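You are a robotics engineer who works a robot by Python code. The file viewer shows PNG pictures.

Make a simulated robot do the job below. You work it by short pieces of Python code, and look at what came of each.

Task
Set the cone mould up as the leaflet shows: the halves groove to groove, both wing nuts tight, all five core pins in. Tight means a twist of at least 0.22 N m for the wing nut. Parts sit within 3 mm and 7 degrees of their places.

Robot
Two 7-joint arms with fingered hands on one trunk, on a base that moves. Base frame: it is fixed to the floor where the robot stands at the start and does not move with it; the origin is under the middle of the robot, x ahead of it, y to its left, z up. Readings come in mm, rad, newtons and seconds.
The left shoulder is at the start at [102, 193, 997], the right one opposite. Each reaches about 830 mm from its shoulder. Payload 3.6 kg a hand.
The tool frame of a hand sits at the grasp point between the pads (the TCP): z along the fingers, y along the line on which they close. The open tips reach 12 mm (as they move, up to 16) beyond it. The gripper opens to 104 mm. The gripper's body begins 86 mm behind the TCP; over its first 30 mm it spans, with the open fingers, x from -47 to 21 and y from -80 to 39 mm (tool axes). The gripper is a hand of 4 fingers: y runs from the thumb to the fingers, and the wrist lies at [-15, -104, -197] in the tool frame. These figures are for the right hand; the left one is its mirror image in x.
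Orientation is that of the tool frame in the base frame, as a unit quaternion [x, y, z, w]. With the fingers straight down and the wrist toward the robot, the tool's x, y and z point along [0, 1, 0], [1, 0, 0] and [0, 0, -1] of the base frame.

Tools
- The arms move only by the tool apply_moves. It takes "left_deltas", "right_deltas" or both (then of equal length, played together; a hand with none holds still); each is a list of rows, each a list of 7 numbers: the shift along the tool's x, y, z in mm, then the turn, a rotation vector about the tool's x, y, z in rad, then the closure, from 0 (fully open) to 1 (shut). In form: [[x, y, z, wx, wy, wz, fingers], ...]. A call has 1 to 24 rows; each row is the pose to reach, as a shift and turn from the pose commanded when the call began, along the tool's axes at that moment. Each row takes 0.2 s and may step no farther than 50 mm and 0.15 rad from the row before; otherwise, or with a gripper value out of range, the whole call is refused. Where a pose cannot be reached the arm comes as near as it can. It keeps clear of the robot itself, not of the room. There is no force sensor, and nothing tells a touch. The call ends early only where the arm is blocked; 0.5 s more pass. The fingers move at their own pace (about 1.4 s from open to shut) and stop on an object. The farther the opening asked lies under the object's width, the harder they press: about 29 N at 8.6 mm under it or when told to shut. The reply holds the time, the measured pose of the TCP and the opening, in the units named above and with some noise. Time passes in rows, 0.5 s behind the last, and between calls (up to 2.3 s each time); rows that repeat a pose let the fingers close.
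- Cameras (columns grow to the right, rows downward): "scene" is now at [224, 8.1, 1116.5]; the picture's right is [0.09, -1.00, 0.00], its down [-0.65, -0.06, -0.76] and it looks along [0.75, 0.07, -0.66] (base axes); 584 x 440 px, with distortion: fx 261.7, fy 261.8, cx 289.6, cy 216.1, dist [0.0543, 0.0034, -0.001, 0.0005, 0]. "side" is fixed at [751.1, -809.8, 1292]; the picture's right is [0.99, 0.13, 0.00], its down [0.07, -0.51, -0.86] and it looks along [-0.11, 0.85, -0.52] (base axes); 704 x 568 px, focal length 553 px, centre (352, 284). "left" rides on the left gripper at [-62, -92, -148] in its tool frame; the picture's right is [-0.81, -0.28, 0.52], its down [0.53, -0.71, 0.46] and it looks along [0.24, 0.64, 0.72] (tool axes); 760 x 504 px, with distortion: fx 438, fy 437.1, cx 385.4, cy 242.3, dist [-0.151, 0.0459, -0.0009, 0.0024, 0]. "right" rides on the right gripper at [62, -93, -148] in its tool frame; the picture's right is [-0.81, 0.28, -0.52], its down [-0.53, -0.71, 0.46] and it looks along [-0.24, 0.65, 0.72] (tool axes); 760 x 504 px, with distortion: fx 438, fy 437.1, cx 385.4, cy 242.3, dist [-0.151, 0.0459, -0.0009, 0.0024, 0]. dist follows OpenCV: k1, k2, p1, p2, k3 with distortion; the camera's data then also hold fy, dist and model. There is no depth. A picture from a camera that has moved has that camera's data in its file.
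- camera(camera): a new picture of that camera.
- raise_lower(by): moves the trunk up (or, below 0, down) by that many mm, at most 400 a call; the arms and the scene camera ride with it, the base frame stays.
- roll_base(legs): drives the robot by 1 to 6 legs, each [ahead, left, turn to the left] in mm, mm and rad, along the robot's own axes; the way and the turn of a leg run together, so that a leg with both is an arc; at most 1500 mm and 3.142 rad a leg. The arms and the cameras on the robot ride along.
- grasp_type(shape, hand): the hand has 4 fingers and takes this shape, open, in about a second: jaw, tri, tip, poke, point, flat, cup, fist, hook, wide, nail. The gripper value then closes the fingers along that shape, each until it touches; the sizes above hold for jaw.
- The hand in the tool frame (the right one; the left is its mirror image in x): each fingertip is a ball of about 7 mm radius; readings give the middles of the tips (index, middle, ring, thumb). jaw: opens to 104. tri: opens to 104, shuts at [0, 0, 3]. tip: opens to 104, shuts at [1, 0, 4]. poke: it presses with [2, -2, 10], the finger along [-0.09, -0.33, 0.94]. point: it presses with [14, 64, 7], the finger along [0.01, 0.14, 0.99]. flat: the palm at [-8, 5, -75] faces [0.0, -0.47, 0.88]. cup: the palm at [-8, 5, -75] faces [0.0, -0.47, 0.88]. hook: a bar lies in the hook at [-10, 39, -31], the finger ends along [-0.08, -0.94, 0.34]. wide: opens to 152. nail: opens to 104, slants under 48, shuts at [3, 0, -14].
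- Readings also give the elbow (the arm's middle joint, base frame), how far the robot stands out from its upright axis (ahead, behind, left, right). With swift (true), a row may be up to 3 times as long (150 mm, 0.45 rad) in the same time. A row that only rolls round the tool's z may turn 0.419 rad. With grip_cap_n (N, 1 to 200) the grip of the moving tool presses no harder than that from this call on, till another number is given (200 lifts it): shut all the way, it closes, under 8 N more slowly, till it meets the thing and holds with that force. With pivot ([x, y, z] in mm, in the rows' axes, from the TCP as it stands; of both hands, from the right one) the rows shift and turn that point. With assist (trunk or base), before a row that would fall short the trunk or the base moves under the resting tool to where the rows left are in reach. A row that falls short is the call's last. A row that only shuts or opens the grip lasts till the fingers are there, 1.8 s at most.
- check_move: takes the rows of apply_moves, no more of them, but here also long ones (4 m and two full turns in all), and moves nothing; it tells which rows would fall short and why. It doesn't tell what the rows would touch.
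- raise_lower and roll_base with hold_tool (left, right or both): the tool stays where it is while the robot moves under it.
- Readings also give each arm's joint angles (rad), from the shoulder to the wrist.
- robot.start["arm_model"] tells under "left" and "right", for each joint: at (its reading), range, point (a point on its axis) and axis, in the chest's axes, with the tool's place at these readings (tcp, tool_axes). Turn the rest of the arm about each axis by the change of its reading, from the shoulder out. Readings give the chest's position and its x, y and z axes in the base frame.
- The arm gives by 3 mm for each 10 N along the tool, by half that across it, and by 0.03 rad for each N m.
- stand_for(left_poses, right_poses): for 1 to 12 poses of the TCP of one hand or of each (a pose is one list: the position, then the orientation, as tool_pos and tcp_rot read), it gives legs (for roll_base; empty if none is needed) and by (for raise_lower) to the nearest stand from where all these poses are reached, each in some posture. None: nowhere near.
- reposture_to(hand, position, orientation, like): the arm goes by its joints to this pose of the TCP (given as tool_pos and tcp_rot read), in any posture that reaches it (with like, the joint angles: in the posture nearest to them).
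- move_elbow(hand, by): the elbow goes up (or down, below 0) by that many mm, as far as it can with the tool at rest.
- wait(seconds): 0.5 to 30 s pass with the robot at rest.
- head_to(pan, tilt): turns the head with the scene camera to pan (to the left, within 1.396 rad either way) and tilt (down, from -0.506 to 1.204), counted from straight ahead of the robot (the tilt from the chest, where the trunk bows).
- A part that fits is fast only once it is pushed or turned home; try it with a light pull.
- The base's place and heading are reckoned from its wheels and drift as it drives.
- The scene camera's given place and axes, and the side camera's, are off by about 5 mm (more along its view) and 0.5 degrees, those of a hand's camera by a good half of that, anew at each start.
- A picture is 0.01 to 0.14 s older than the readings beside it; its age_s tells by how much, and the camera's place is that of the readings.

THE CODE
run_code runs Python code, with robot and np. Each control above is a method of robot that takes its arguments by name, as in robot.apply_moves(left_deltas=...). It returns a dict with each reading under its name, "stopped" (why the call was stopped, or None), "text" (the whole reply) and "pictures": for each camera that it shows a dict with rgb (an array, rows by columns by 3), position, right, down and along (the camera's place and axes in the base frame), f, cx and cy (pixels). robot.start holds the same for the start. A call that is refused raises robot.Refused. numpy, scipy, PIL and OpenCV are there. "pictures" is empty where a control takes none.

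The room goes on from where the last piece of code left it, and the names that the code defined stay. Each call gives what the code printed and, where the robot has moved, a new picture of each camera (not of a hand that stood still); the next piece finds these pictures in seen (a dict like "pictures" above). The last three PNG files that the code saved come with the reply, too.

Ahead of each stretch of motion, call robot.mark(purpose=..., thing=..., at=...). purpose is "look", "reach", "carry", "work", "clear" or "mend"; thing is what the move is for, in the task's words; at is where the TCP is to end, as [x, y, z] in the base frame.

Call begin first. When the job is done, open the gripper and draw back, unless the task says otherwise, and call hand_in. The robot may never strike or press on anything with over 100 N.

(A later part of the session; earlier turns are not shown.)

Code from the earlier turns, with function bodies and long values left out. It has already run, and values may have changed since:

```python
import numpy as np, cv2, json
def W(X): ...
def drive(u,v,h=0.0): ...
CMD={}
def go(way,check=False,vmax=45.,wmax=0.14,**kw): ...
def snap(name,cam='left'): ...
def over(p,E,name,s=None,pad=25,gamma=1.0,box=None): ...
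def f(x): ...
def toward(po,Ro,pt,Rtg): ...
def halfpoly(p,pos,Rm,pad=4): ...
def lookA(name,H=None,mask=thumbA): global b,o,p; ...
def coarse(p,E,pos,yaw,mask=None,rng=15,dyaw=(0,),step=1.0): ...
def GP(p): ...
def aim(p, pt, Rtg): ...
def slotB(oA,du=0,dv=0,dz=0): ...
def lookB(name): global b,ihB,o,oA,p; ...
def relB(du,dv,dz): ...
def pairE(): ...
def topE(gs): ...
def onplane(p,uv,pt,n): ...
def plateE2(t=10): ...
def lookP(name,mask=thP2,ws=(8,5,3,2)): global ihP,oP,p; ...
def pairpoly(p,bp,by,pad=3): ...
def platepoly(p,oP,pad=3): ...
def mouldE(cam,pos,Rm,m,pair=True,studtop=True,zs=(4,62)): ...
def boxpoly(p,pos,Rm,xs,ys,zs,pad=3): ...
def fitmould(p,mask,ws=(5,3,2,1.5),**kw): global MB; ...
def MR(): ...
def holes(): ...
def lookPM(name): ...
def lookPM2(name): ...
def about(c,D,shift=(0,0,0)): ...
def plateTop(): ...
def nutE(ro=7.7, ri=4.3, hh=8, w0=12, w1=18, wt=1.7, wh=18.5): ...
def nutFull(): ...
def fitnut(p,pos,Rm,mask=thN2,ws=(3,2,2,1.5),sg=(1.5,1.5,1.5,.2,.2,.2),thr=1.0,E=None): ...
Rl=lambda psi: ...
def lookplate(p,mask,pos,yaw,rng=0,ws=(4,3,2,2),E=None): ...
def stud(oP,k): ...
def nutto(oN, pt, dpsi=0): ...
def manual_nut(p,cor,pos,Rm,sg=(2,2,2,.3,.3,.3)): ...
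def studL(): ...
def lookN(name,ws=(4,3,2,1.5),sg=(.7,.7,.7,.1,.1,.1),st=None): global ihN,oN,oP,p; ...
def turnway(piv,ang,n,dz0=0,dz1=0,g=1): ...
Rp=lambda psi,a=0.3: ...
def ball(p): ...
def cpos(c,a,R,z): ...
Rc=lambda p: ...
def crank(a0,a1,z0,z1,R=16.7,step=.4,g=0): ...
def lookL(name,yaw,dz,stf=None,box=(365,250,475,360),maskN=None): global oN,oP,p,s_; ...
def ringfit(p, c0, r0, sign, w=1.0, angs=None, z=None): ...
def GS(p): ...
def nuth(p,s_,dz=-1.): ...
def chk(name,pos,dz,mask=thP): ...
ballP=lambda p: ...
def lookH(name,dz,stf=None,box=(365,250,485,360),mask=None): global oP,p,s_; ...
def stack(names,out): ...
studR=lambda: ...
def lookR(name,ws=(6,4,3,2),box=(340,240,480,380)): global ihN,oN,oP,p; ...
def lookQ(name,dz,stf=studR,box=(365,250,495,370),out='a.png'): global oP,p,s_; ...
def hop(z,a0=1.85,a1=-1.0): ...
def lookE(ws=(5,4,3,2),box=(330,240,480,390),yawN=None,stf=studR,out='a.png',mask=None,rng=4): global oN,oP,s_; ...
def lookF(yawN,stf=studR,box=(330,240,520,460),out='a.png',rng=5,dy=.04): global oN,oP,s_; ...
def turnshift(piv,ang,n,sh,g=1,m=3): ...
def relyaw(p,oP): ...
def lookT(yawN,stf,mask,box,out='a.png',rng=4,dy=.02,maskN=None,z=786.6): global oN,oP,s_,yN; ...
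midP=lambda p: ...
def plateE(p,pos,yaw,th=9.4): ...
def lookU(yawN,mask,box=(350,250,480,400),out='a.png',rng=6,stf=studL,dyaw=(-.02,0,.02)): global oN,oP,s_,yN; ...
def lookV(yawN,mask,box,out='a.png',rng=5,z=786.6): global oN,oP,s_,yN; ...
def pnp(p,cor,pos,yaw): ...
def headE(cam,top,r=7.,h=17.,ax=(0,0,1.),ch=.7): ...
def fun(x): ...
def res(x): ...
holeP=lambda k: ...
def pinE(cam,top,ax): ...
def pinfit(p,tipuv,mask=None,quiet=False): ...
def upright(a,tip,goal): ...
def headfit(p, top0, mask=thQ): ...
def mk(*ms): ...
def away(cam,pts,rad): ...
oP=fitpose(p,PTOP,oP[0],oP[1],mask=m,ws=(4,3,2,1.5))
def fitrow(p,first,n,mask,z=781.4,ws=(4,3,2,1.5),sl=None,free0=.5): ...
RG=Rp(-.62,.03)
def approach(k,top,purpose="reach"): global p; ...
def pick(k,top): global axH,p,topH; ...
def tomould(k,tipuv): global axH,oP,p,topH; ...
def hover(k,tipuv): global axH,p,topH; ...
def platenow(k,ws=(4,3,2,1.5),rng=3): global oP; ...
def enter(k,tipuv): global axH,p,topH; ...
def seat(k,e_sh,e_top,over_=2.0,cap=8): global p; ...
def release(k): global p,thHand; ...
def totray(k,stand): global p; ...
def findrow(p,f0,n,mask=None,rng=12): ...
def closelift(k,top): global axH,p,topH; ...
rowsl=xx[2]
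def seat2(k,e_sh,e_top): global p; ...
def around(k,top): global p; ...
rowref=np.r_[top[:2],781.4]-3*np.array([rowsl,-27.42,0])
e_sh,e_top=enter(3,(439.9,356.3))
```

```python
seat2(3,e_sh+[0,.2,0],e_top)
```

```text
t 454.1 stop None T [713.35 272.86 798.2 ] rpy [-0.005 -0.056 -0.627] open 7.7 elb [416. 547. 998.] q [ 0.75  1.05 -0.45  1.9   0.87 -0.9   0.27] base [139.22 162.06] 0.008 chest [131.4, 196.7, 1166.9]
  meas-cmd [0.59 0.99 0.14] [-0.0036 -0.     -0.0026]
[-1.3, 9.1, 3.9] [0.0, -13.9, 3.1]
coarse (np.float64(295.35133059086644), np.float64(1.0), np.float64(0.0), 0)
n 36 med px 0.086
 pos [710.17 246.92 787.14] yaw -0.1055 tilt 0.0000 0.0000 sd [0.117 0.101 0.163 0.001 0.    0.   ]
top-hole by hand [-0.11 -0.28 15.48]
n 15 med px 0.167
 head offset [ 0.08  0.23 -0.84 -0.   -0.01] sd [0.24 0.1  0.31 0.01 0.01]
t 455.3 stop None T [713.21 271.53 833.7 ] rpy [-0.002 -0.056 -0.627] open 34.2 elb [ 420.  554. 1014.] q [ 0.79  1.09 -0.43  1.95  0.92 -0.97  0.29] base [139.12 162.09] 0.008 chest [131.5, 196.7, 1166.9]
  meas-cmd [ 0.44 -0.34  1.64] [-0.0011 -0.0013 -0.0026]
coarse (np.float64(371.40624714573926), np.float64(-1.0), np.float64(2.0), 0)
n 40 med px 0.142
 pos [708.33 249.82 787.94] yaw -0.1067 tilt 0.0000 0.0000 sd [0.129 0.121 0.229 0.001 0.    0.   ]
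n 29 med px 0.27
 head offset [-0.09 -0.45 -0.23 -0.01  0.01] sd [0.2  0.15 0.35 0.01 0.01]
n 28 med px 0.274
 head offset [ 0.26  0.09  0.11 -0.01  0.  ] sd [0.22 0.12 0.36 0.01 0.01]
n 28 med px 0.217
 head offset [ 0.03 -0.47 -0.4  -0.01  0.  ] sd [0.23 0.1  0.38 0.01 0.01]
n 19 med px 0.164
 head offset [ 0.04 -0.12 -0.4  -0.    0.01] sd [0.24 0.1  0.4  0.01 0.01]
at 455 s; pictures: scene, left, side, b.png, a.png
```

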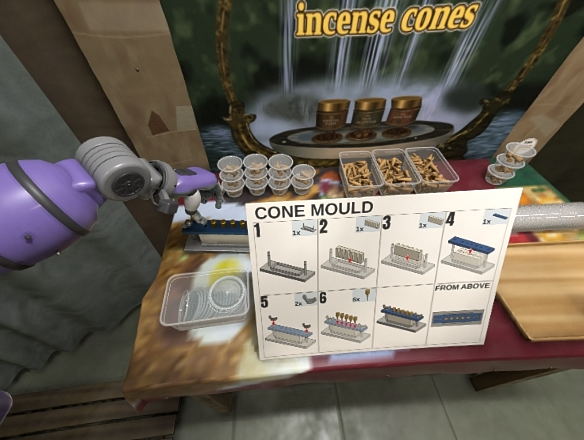

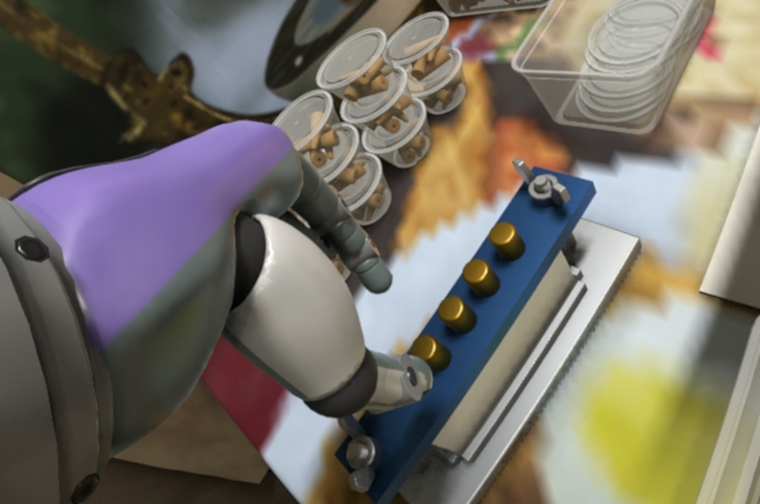

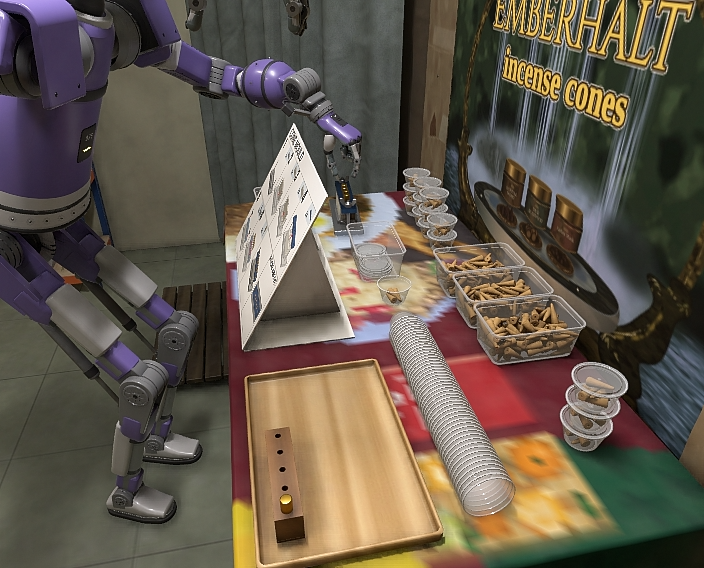

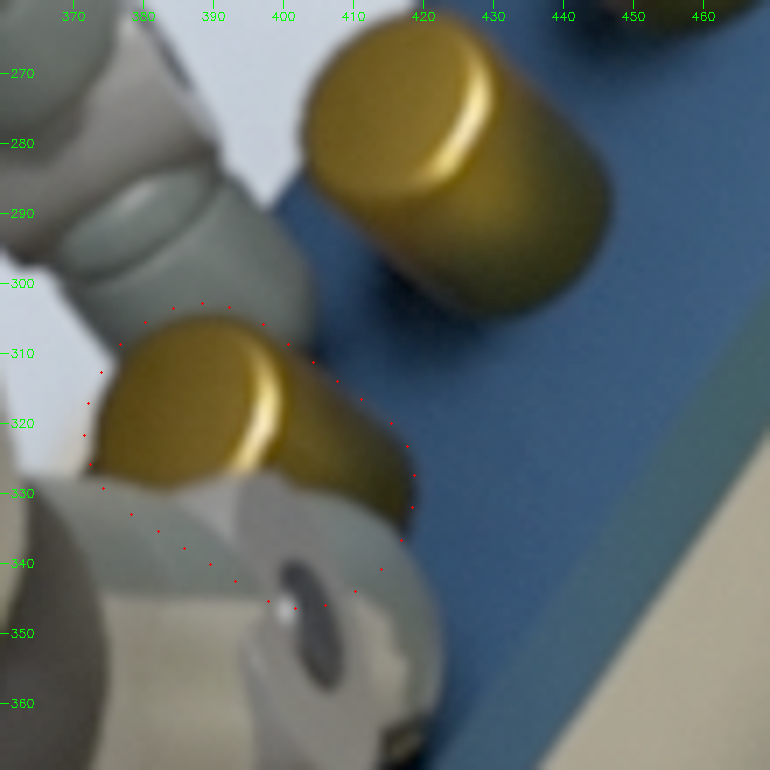

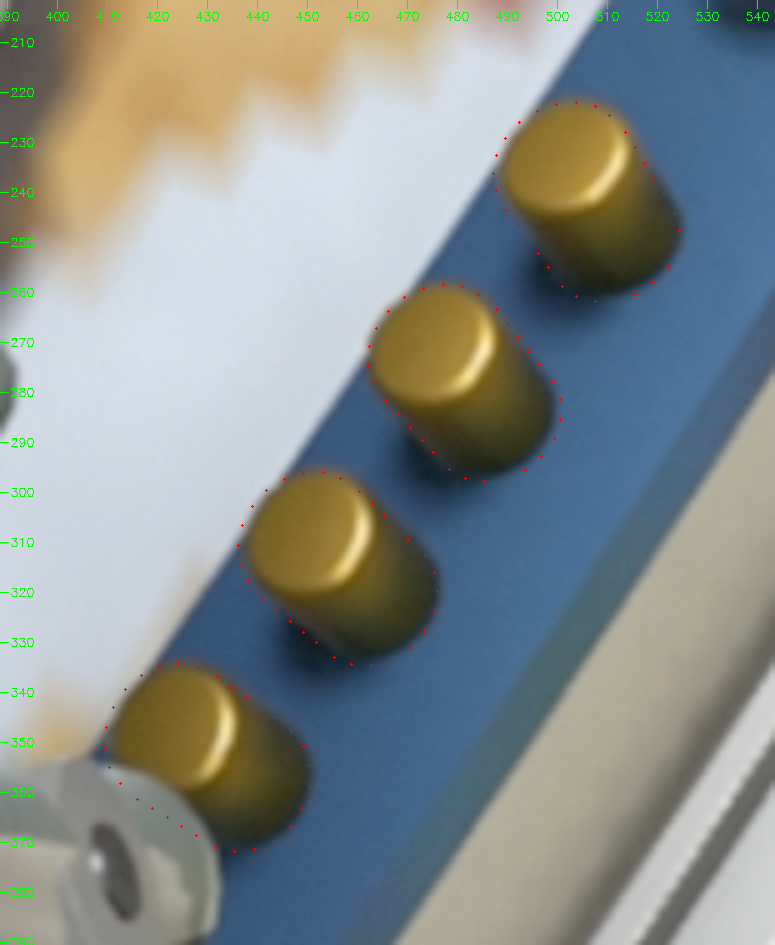

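```python
oPl=oP
f0=rowref+np.array([rowsl,-27.42,0])*4+[6,4,0];f0[2]=781.4
robot.mark(purpose="reach",thing="core pin",at=list(W(f0+[0,0,-3])))
go([(np.r_[CMD['p'][:2]+[-3,-5],940.],RG,.66),(np.array([675,205,1048.]),RG,.66)]);drive(-3,-450)
p=snap('j4_0')
top,xx,E=findrow(p,f0,1,rng=14);print('pin',top,xx);over(p,E,'b.png',pad=45,s=5)
```

```text
t 457.0 stop None T [ 674.79  205.5  1048.5 ] rpy [ 0.004  0.032 -0.614] open 36.9 elb [ 521.  480. 1064.] q [ 1.49  0.9  -0.48  2.1   1.15 -1.76  0.53] base [139.12 162.09] 0.008 chest [131.4, 196.6, 1166.9]
  meas-cmd [-0.21  0.5   0.5 ] [ 0.0045 -0.0007  0.0057]
t 463.3 stop None T [ 530.41 -416.58 1047.8 ] rpy [ 0.002  0.029 -0.607] open 36.9 elb [ 373. -141. 1063.] q [ 1.49  0.9  -0.48  2.1   1.15 -1.75  0.53] base [  -3.82 -463.46] 0.016 chest [203.8, -440.3, 1166.1]
coarse (np.float64(424.4347912164494), np.float64(-1.0), np.float64(-5.0), 0)
n 28 med px 0.15
pin [ 473.27 -605.5   781.42] [ 473.29 -605.5    -0.73  781.42   -0.02    0.  ]
at 463 s; pictures: scene, right, left, side, b.png
```

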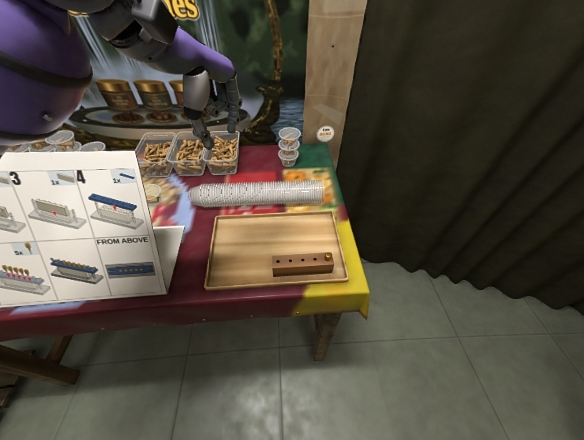

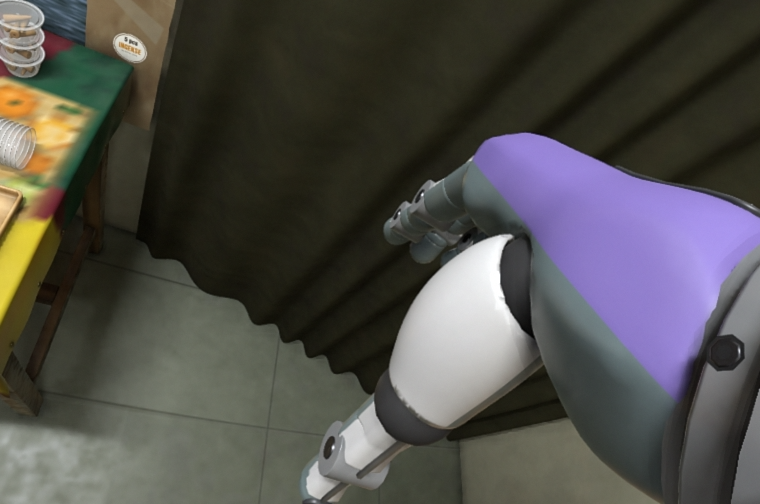

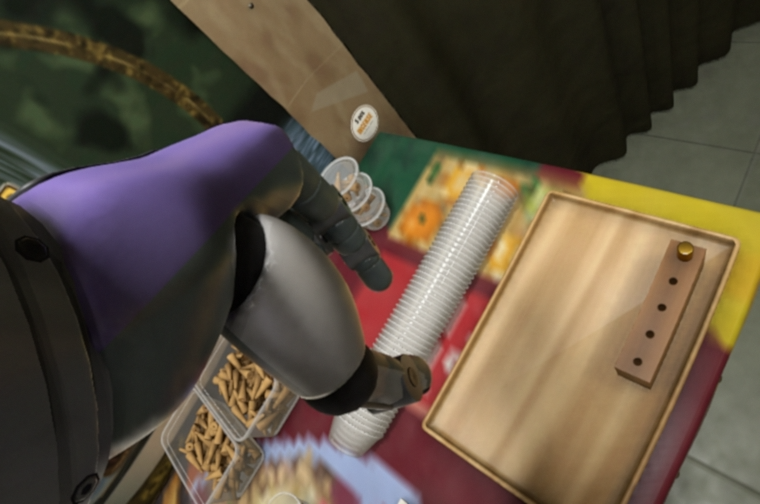

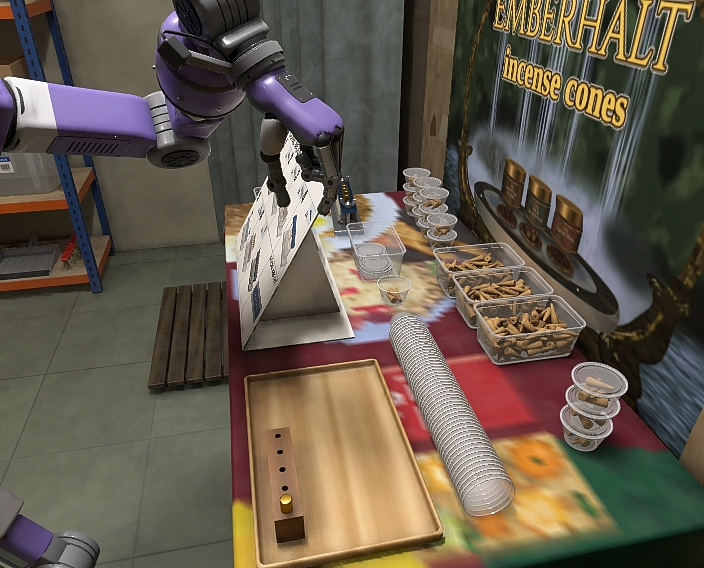

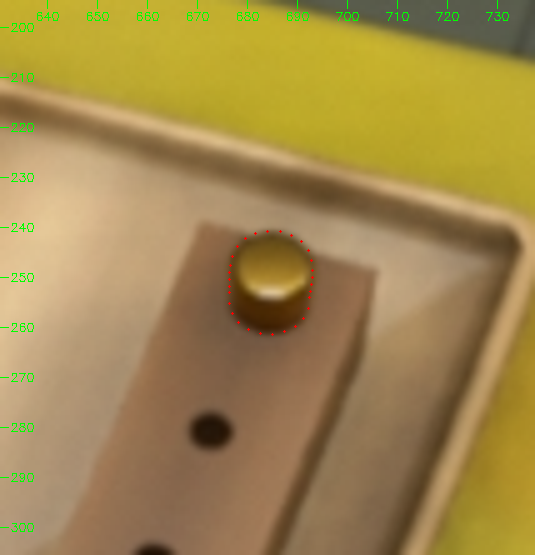

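```python
top=around(4,top+[0,.8,0])
```

```text
every row is in reach
left fingertips at the last pose, as n
t 465.8 stop None T [ 473.3  -602.55  776.8 ] rpy [ 0.002  0.033 -0.614] open 36.9 elb [ 336. -254.  934.] q [ 1.15  0.46 -1.03  1.88  0.36 -1.36  0.79] base [  -3.82 -463.46] 0.016 chest [203.9, -440.1, 1166.1]
  meas-cmd [ 0.53 -0.84 -1.6 ] [0.0039 0.0012 0.0058]
coarse (np.float64(259.44945325725695), np.float64(3.0), np.float64(-1.0), 0)
n 29 med px 0.279
pin [ 475.75 -606.03  781.92] [ 475.77 -606.01   -0.73  781.92   -0.02   -0.01] in hand [-1.3  -0.04 -1.84]
at 466 s; pictures: scene, left, side, c.png
```

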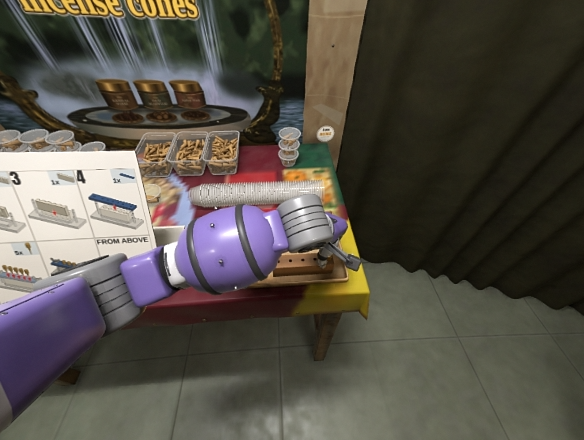

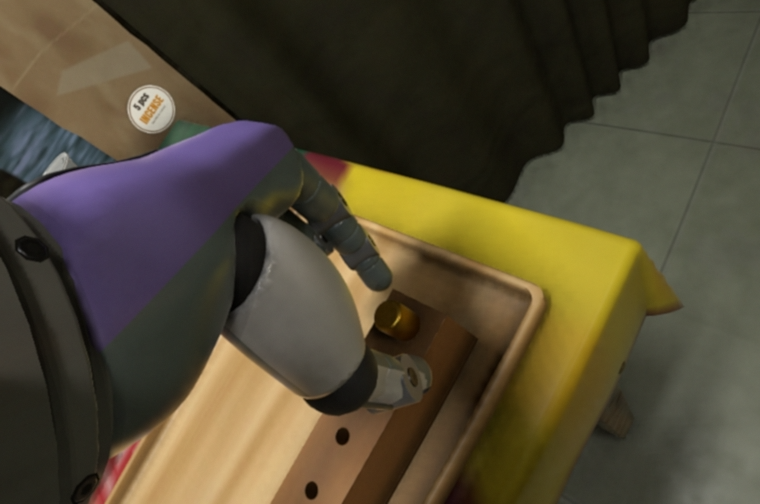

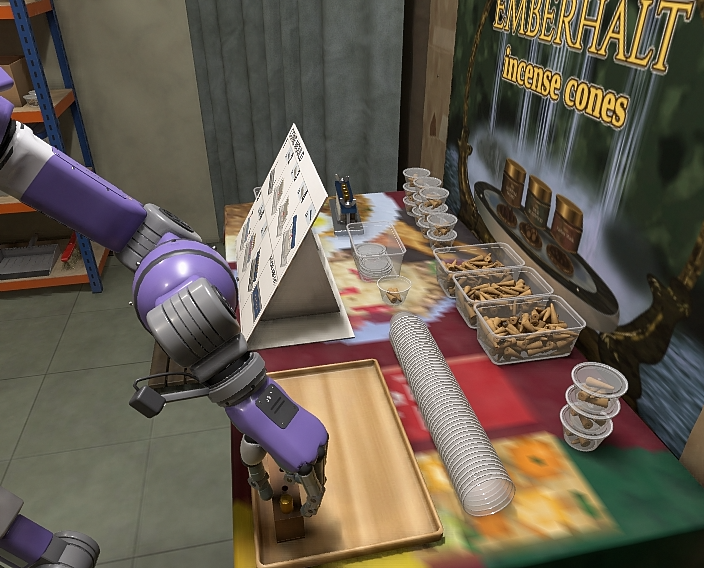

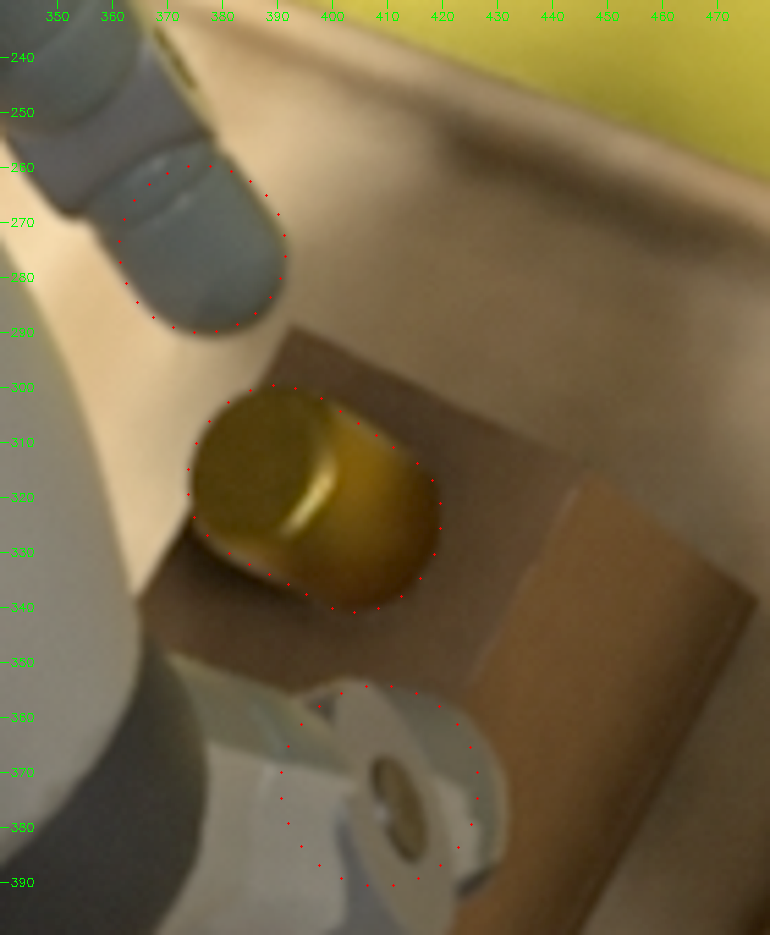

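```python
closelift(4,top)
```

```text
err [-0.8   0.46  0.76]
t 467.9 stop None T [ 473.43 -602.49  777.6 ] rpy [-0.     0.033 -0.624] open 10.6 elb [ 336. -254.  934.] q [ 1.15  0.46 -1.03  1.88  0.36 -1.36  0.79] base [  -3.82 -463.46] 0.016 chest [203.9, -440.1, 1166.1]
  meas-cmd [ 0.93  0.   -0.8 ] [ 0.0013  0.0026 -0.0042]
[-0.8, 12.3, 4.2] [0.4, -12.8, 2.8]
n 17 med px 0.139
top in hand [-0.36 -0.98 -1.84] [ 475.14 -605.71  781.4 ]
t 469.1 stop None T [ 473.98 -601.2   828.  ] rpy [ 0.001  0.032 -0.624] open 10.5 elb [ 351. -258.  946.] q [ 1.21  0.45 -0.98  1.97  0.44 -1.5   0.78] base [  -3.82 -463.46] 0.016 chest [203.9, -440.2, 1166.1]
  meas-cmd [ 1.48  1.29 -0.4 ] [ 0.0019  0.0007 -0.0042]
[-0.8, 12.3, 4.2] [0.4, -12.8, 2.8]
at 469 s; pictures: scene, left, side, a.png, b.png
```

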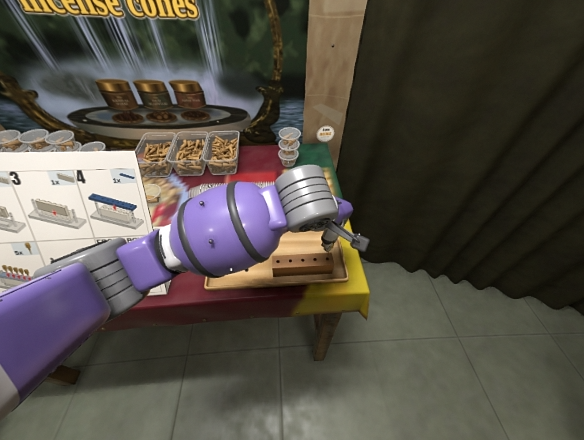

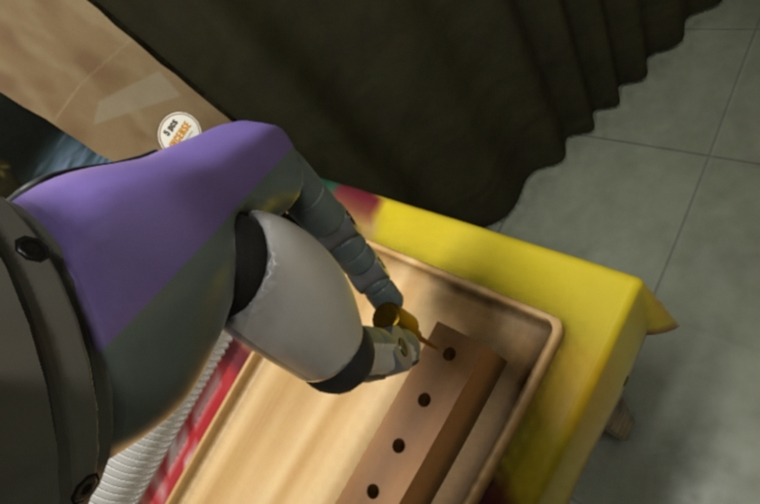

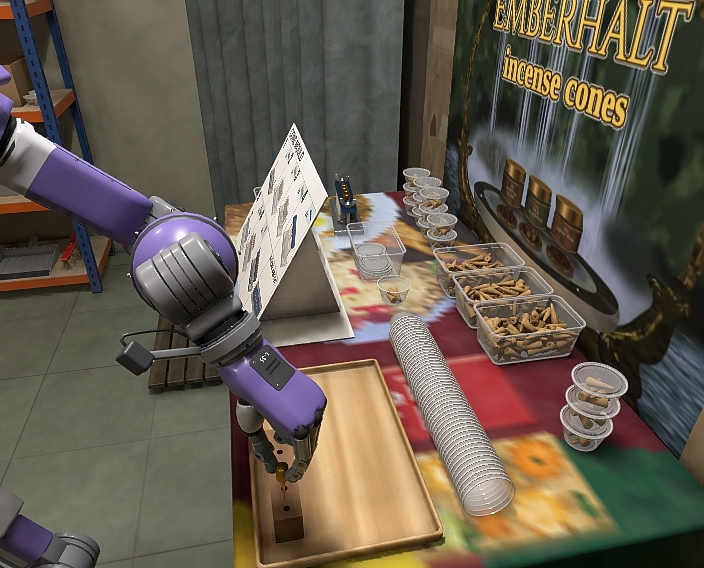

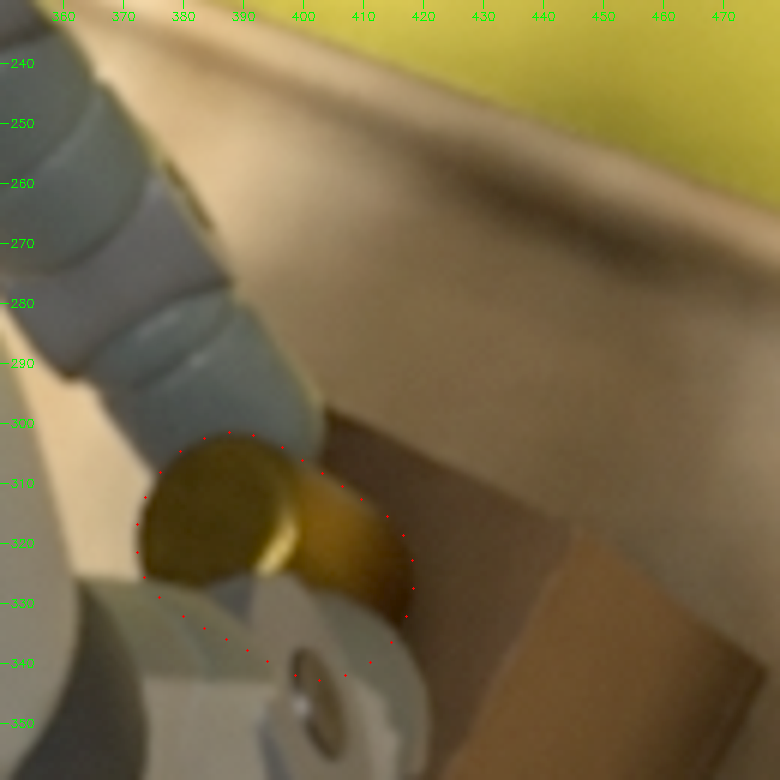

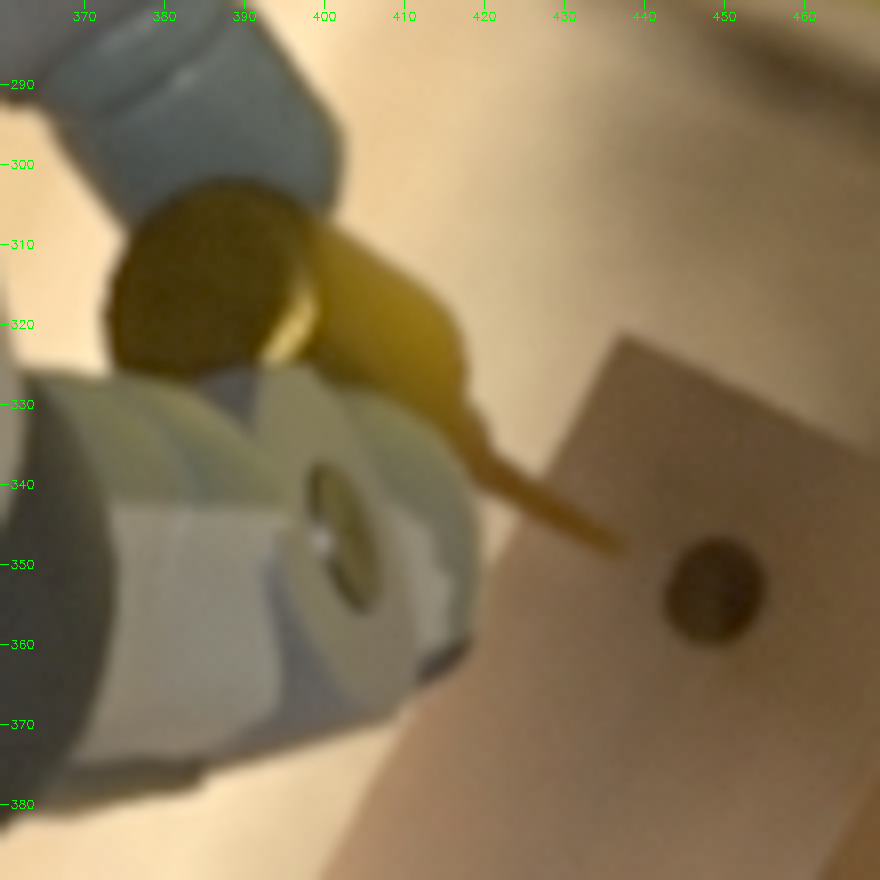

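```python
tomould(4,(437.6,348.7))
```

```text
n 17 med px 0.156
 top in hand [ 0.09 -0.4  -1.45] axis [0.025, -0.016, 1.0] tip in hand [-0.05 -0.28 49.35]
axis in hand [0.003, -0.002, -1.0]
t 471.5 stop None T [ 544.67 -381.52 1070.1 ] rpy [ 0.     0.007 -0.623] open 10.3 elb [ 365. -121. 1076.] q [ 1.49  0.98 -0.4   2.05  1.23 -1.73  0.43] base [  -3.85 -463.55] 0.016 chest [204.0, -440.3, 1166.1]
  meas-cmd [4.67 3.48 2.1 ] [ 0.0008  0.0054 -0.0026]
t 477.5 stop None T [ 680.64  222.85 1068.9 ] rpy [ 0.003  0.008 -0.634] open 10.3 elb [ 502.  489. 1078.] q [ 1.49  0.98 -0.4   2.06  1.23 -1.73  0.43] base [130.14 146.38] 0.005 chest [130.3, 181.2, 1167.3]
[-0.8, 12.3, 4.2] [0.4, -12.8, 2.8]
coarse (np.float64(1553.3389604433396), np.float64(6.0), np.float64(-2.0), 0)
n 77 med px 0.315
 pos [714.06 248.82 786.6 ] yaw -0.1064 tilt -0.0000 -0.0000 sd [0.073 0.106 0.001 0.002 0.    0.   ]
at 478 s; pictures: scene, right, left, side, b.png, a.png, c.png
```

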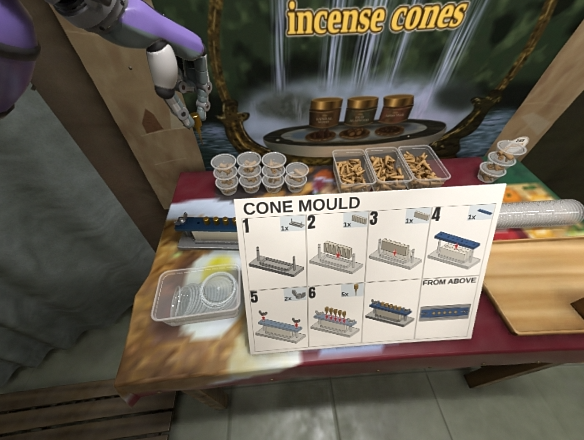

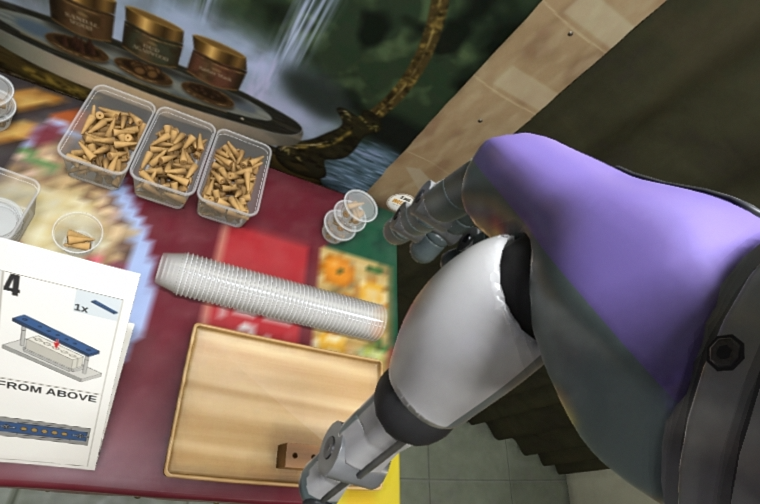

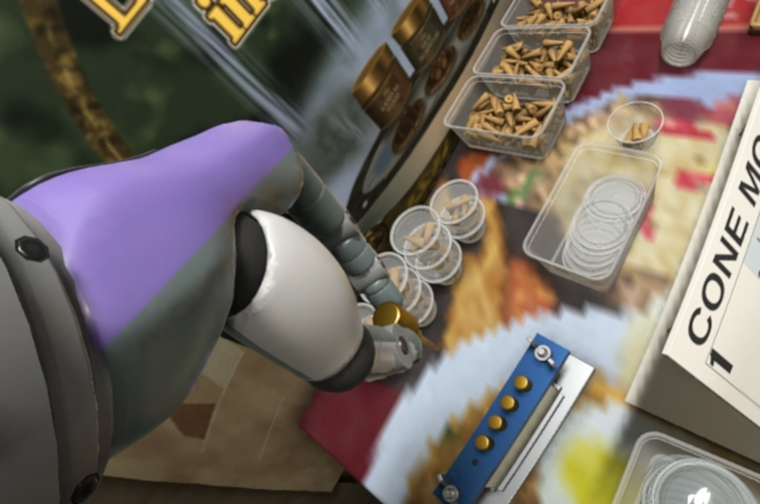

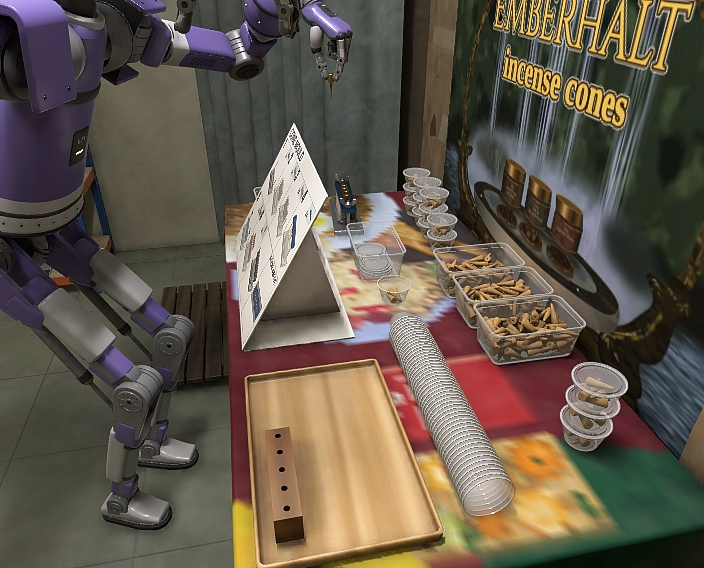

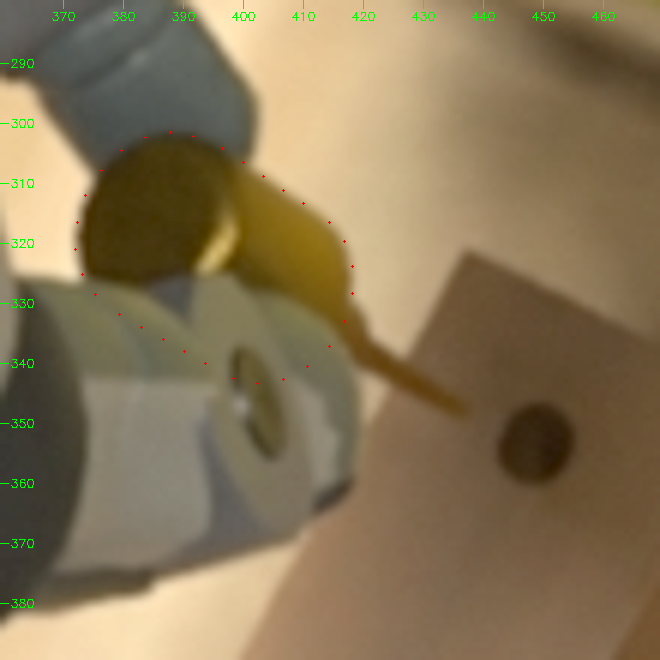

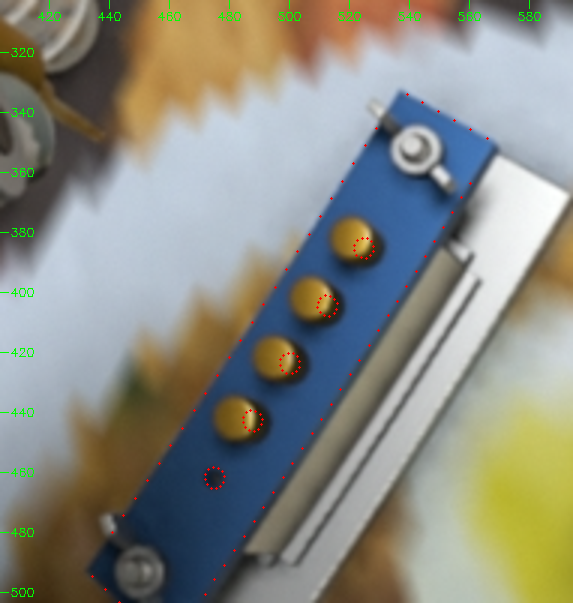

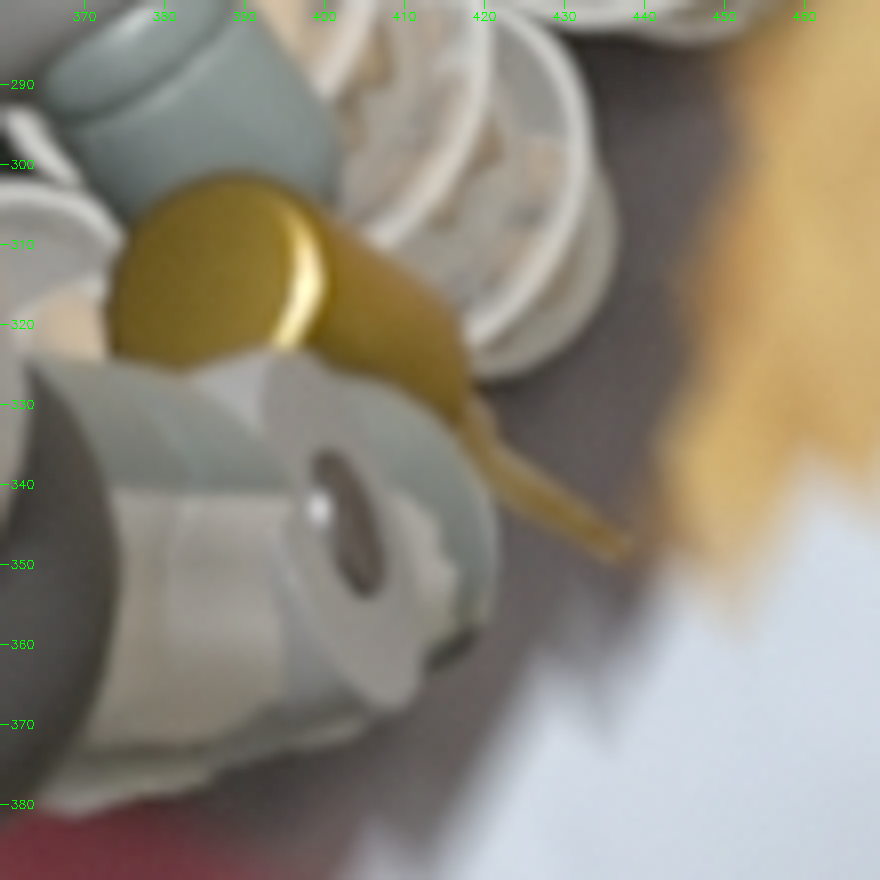

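```python
hover(4,(437.8,348.7))
```

```text
n 16 med px 0.287
 top in hand [ 0.06 -0.02 -1.4 ] axis [0.009, -0.008, 1.0] tip in hand [-0.06 -0.22 49.4 ]
[719.91 296.05 841.1 ]
t 479.5 stop None T [718.51 297.64 842.8 ] rpy [ 0.001 -0.008 -0.635] open 10.2 elb [ 411.  545. 1023.] q [ 0.75  1.11 -0.3   1.87  1.07 -1.02  0.11] base [130.21 146.57] 0.005 chest [130.2, 181.9, 1166.2]
  meas-cmd [-1.39  1.59  1.7 ] [-0.0035 -0.0029 -0.0012]
[-0.8, 12.3, 4.2] [-1.3, -12.9, 2.7]
at 479 s; pictures: scene, left, side, b.png, c.png
```

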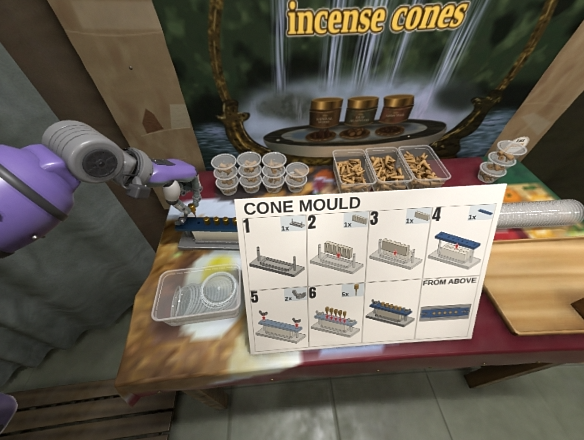

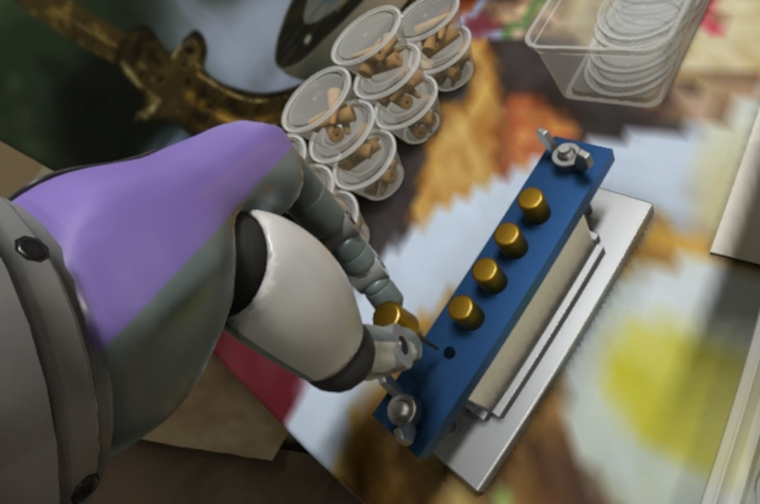

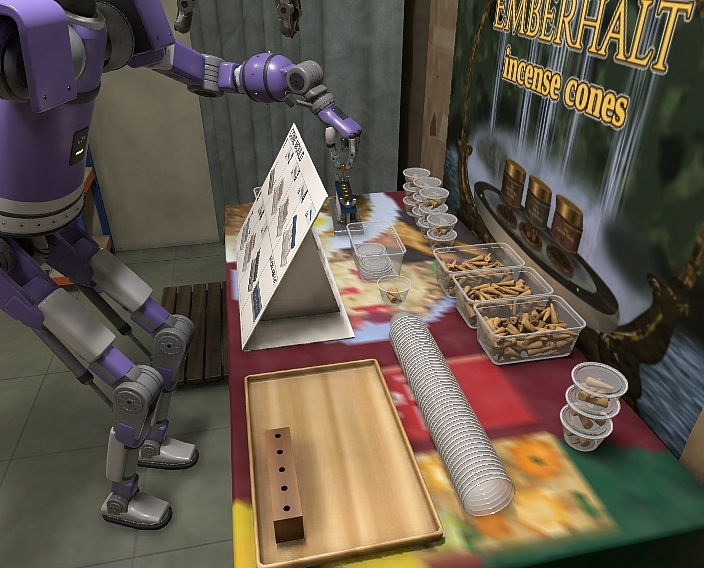

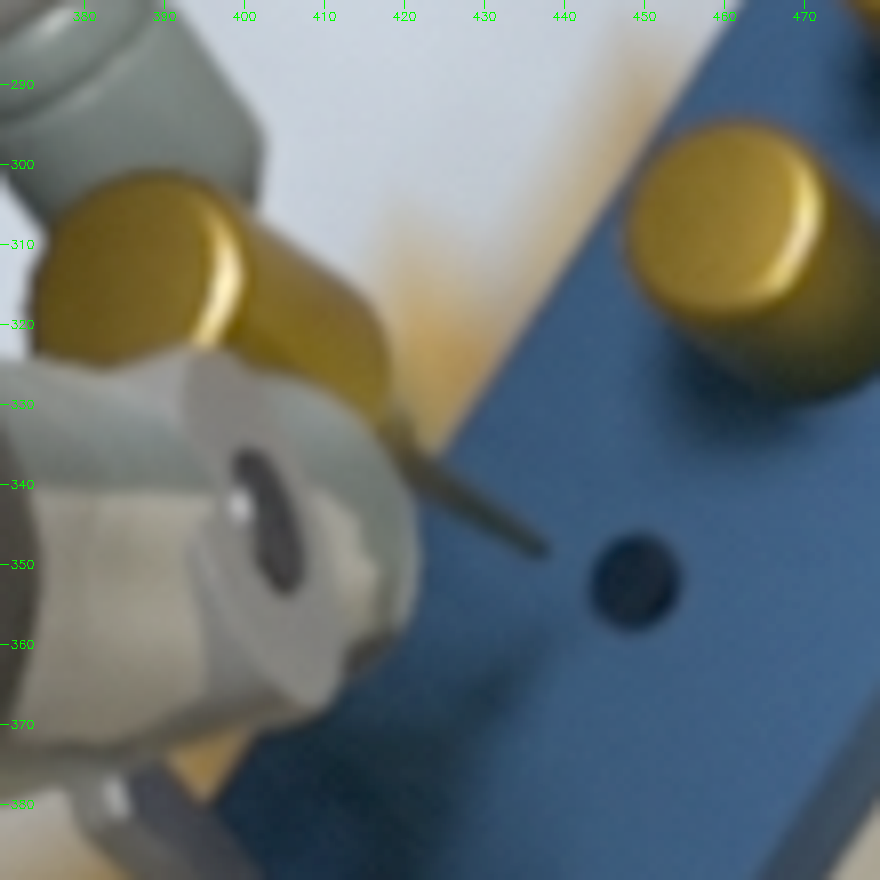

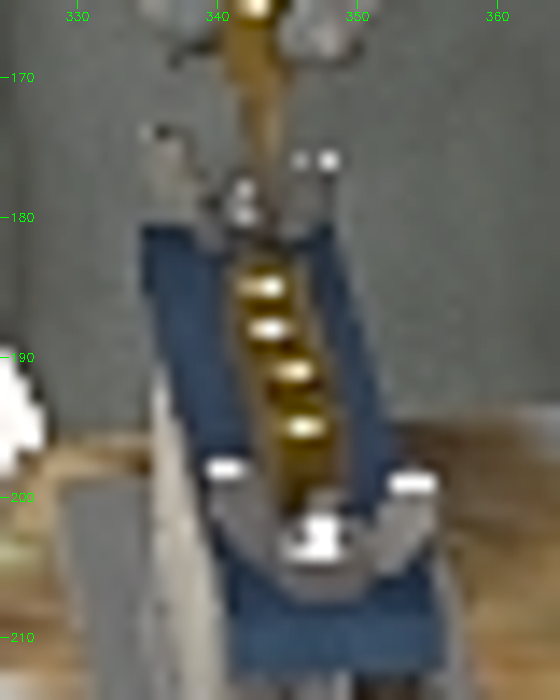

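```python
e_sh,e_top=enter(4,(437.7,348.6))
```

```text
coarse (np.float64(721.1036588226283), np.float64(1.0), np.float64(-1.0), 0)
n 59 med px 0.075
 pos [714.45 247.84 786.79] yaw -0.1053 tilt -0.0000 0.0000 sd [0.148 0.081 0.282 0.001 0.    0.   ]
n 16 med px 0.099
 top in hand [ 0.03  0.54 -1.22] axis [-0.003, 0.001, 1.0] tip in hand [ 0.02  0.27 49.58]
tip-hole [2.13 1.38 8.31] top-hole [ 1.97  1.42 59.11]
[-1.98 -1.42 -3.3 ]
t 480.8 stop None T [716.84 295.89 816.4 ] rpy [-0.004  0.001 -0.635] open 10.2 elb [ 404.  540. 1008.] q [ 0.73  1.07 -0.32  1.83  1.03 -0.99  0.1 ] base [130.21 146.57] 0.005 chest [130.2, 182.0, 1166.2]
  meas-cmd [-1.08  1.26 -0.4 ] [-0.0035  0.0047 -0.0012]
[-0.8, 12.3, 4.2] [-1.3, -12.9, 2.7]
coarse (np.float64(463.6974141897835), np.float64(0.0), np.float64(0.0), 0)
n 45 med px 0.103
 pos [713.85 248.47 787.55] yaw -0.1086 tilt -0.0000 0.0000 sd [0.118 0.101 0.203 0.001 0.    0.   ]
top-hole [ 0.32 -0.36 33.13] shoulder-hole [ 0.12 -0.36  7.13] at rim [ 0.06 -0.36  0.  ]
at 481 s; pictures: scene, left, side, a.png, b.png
```

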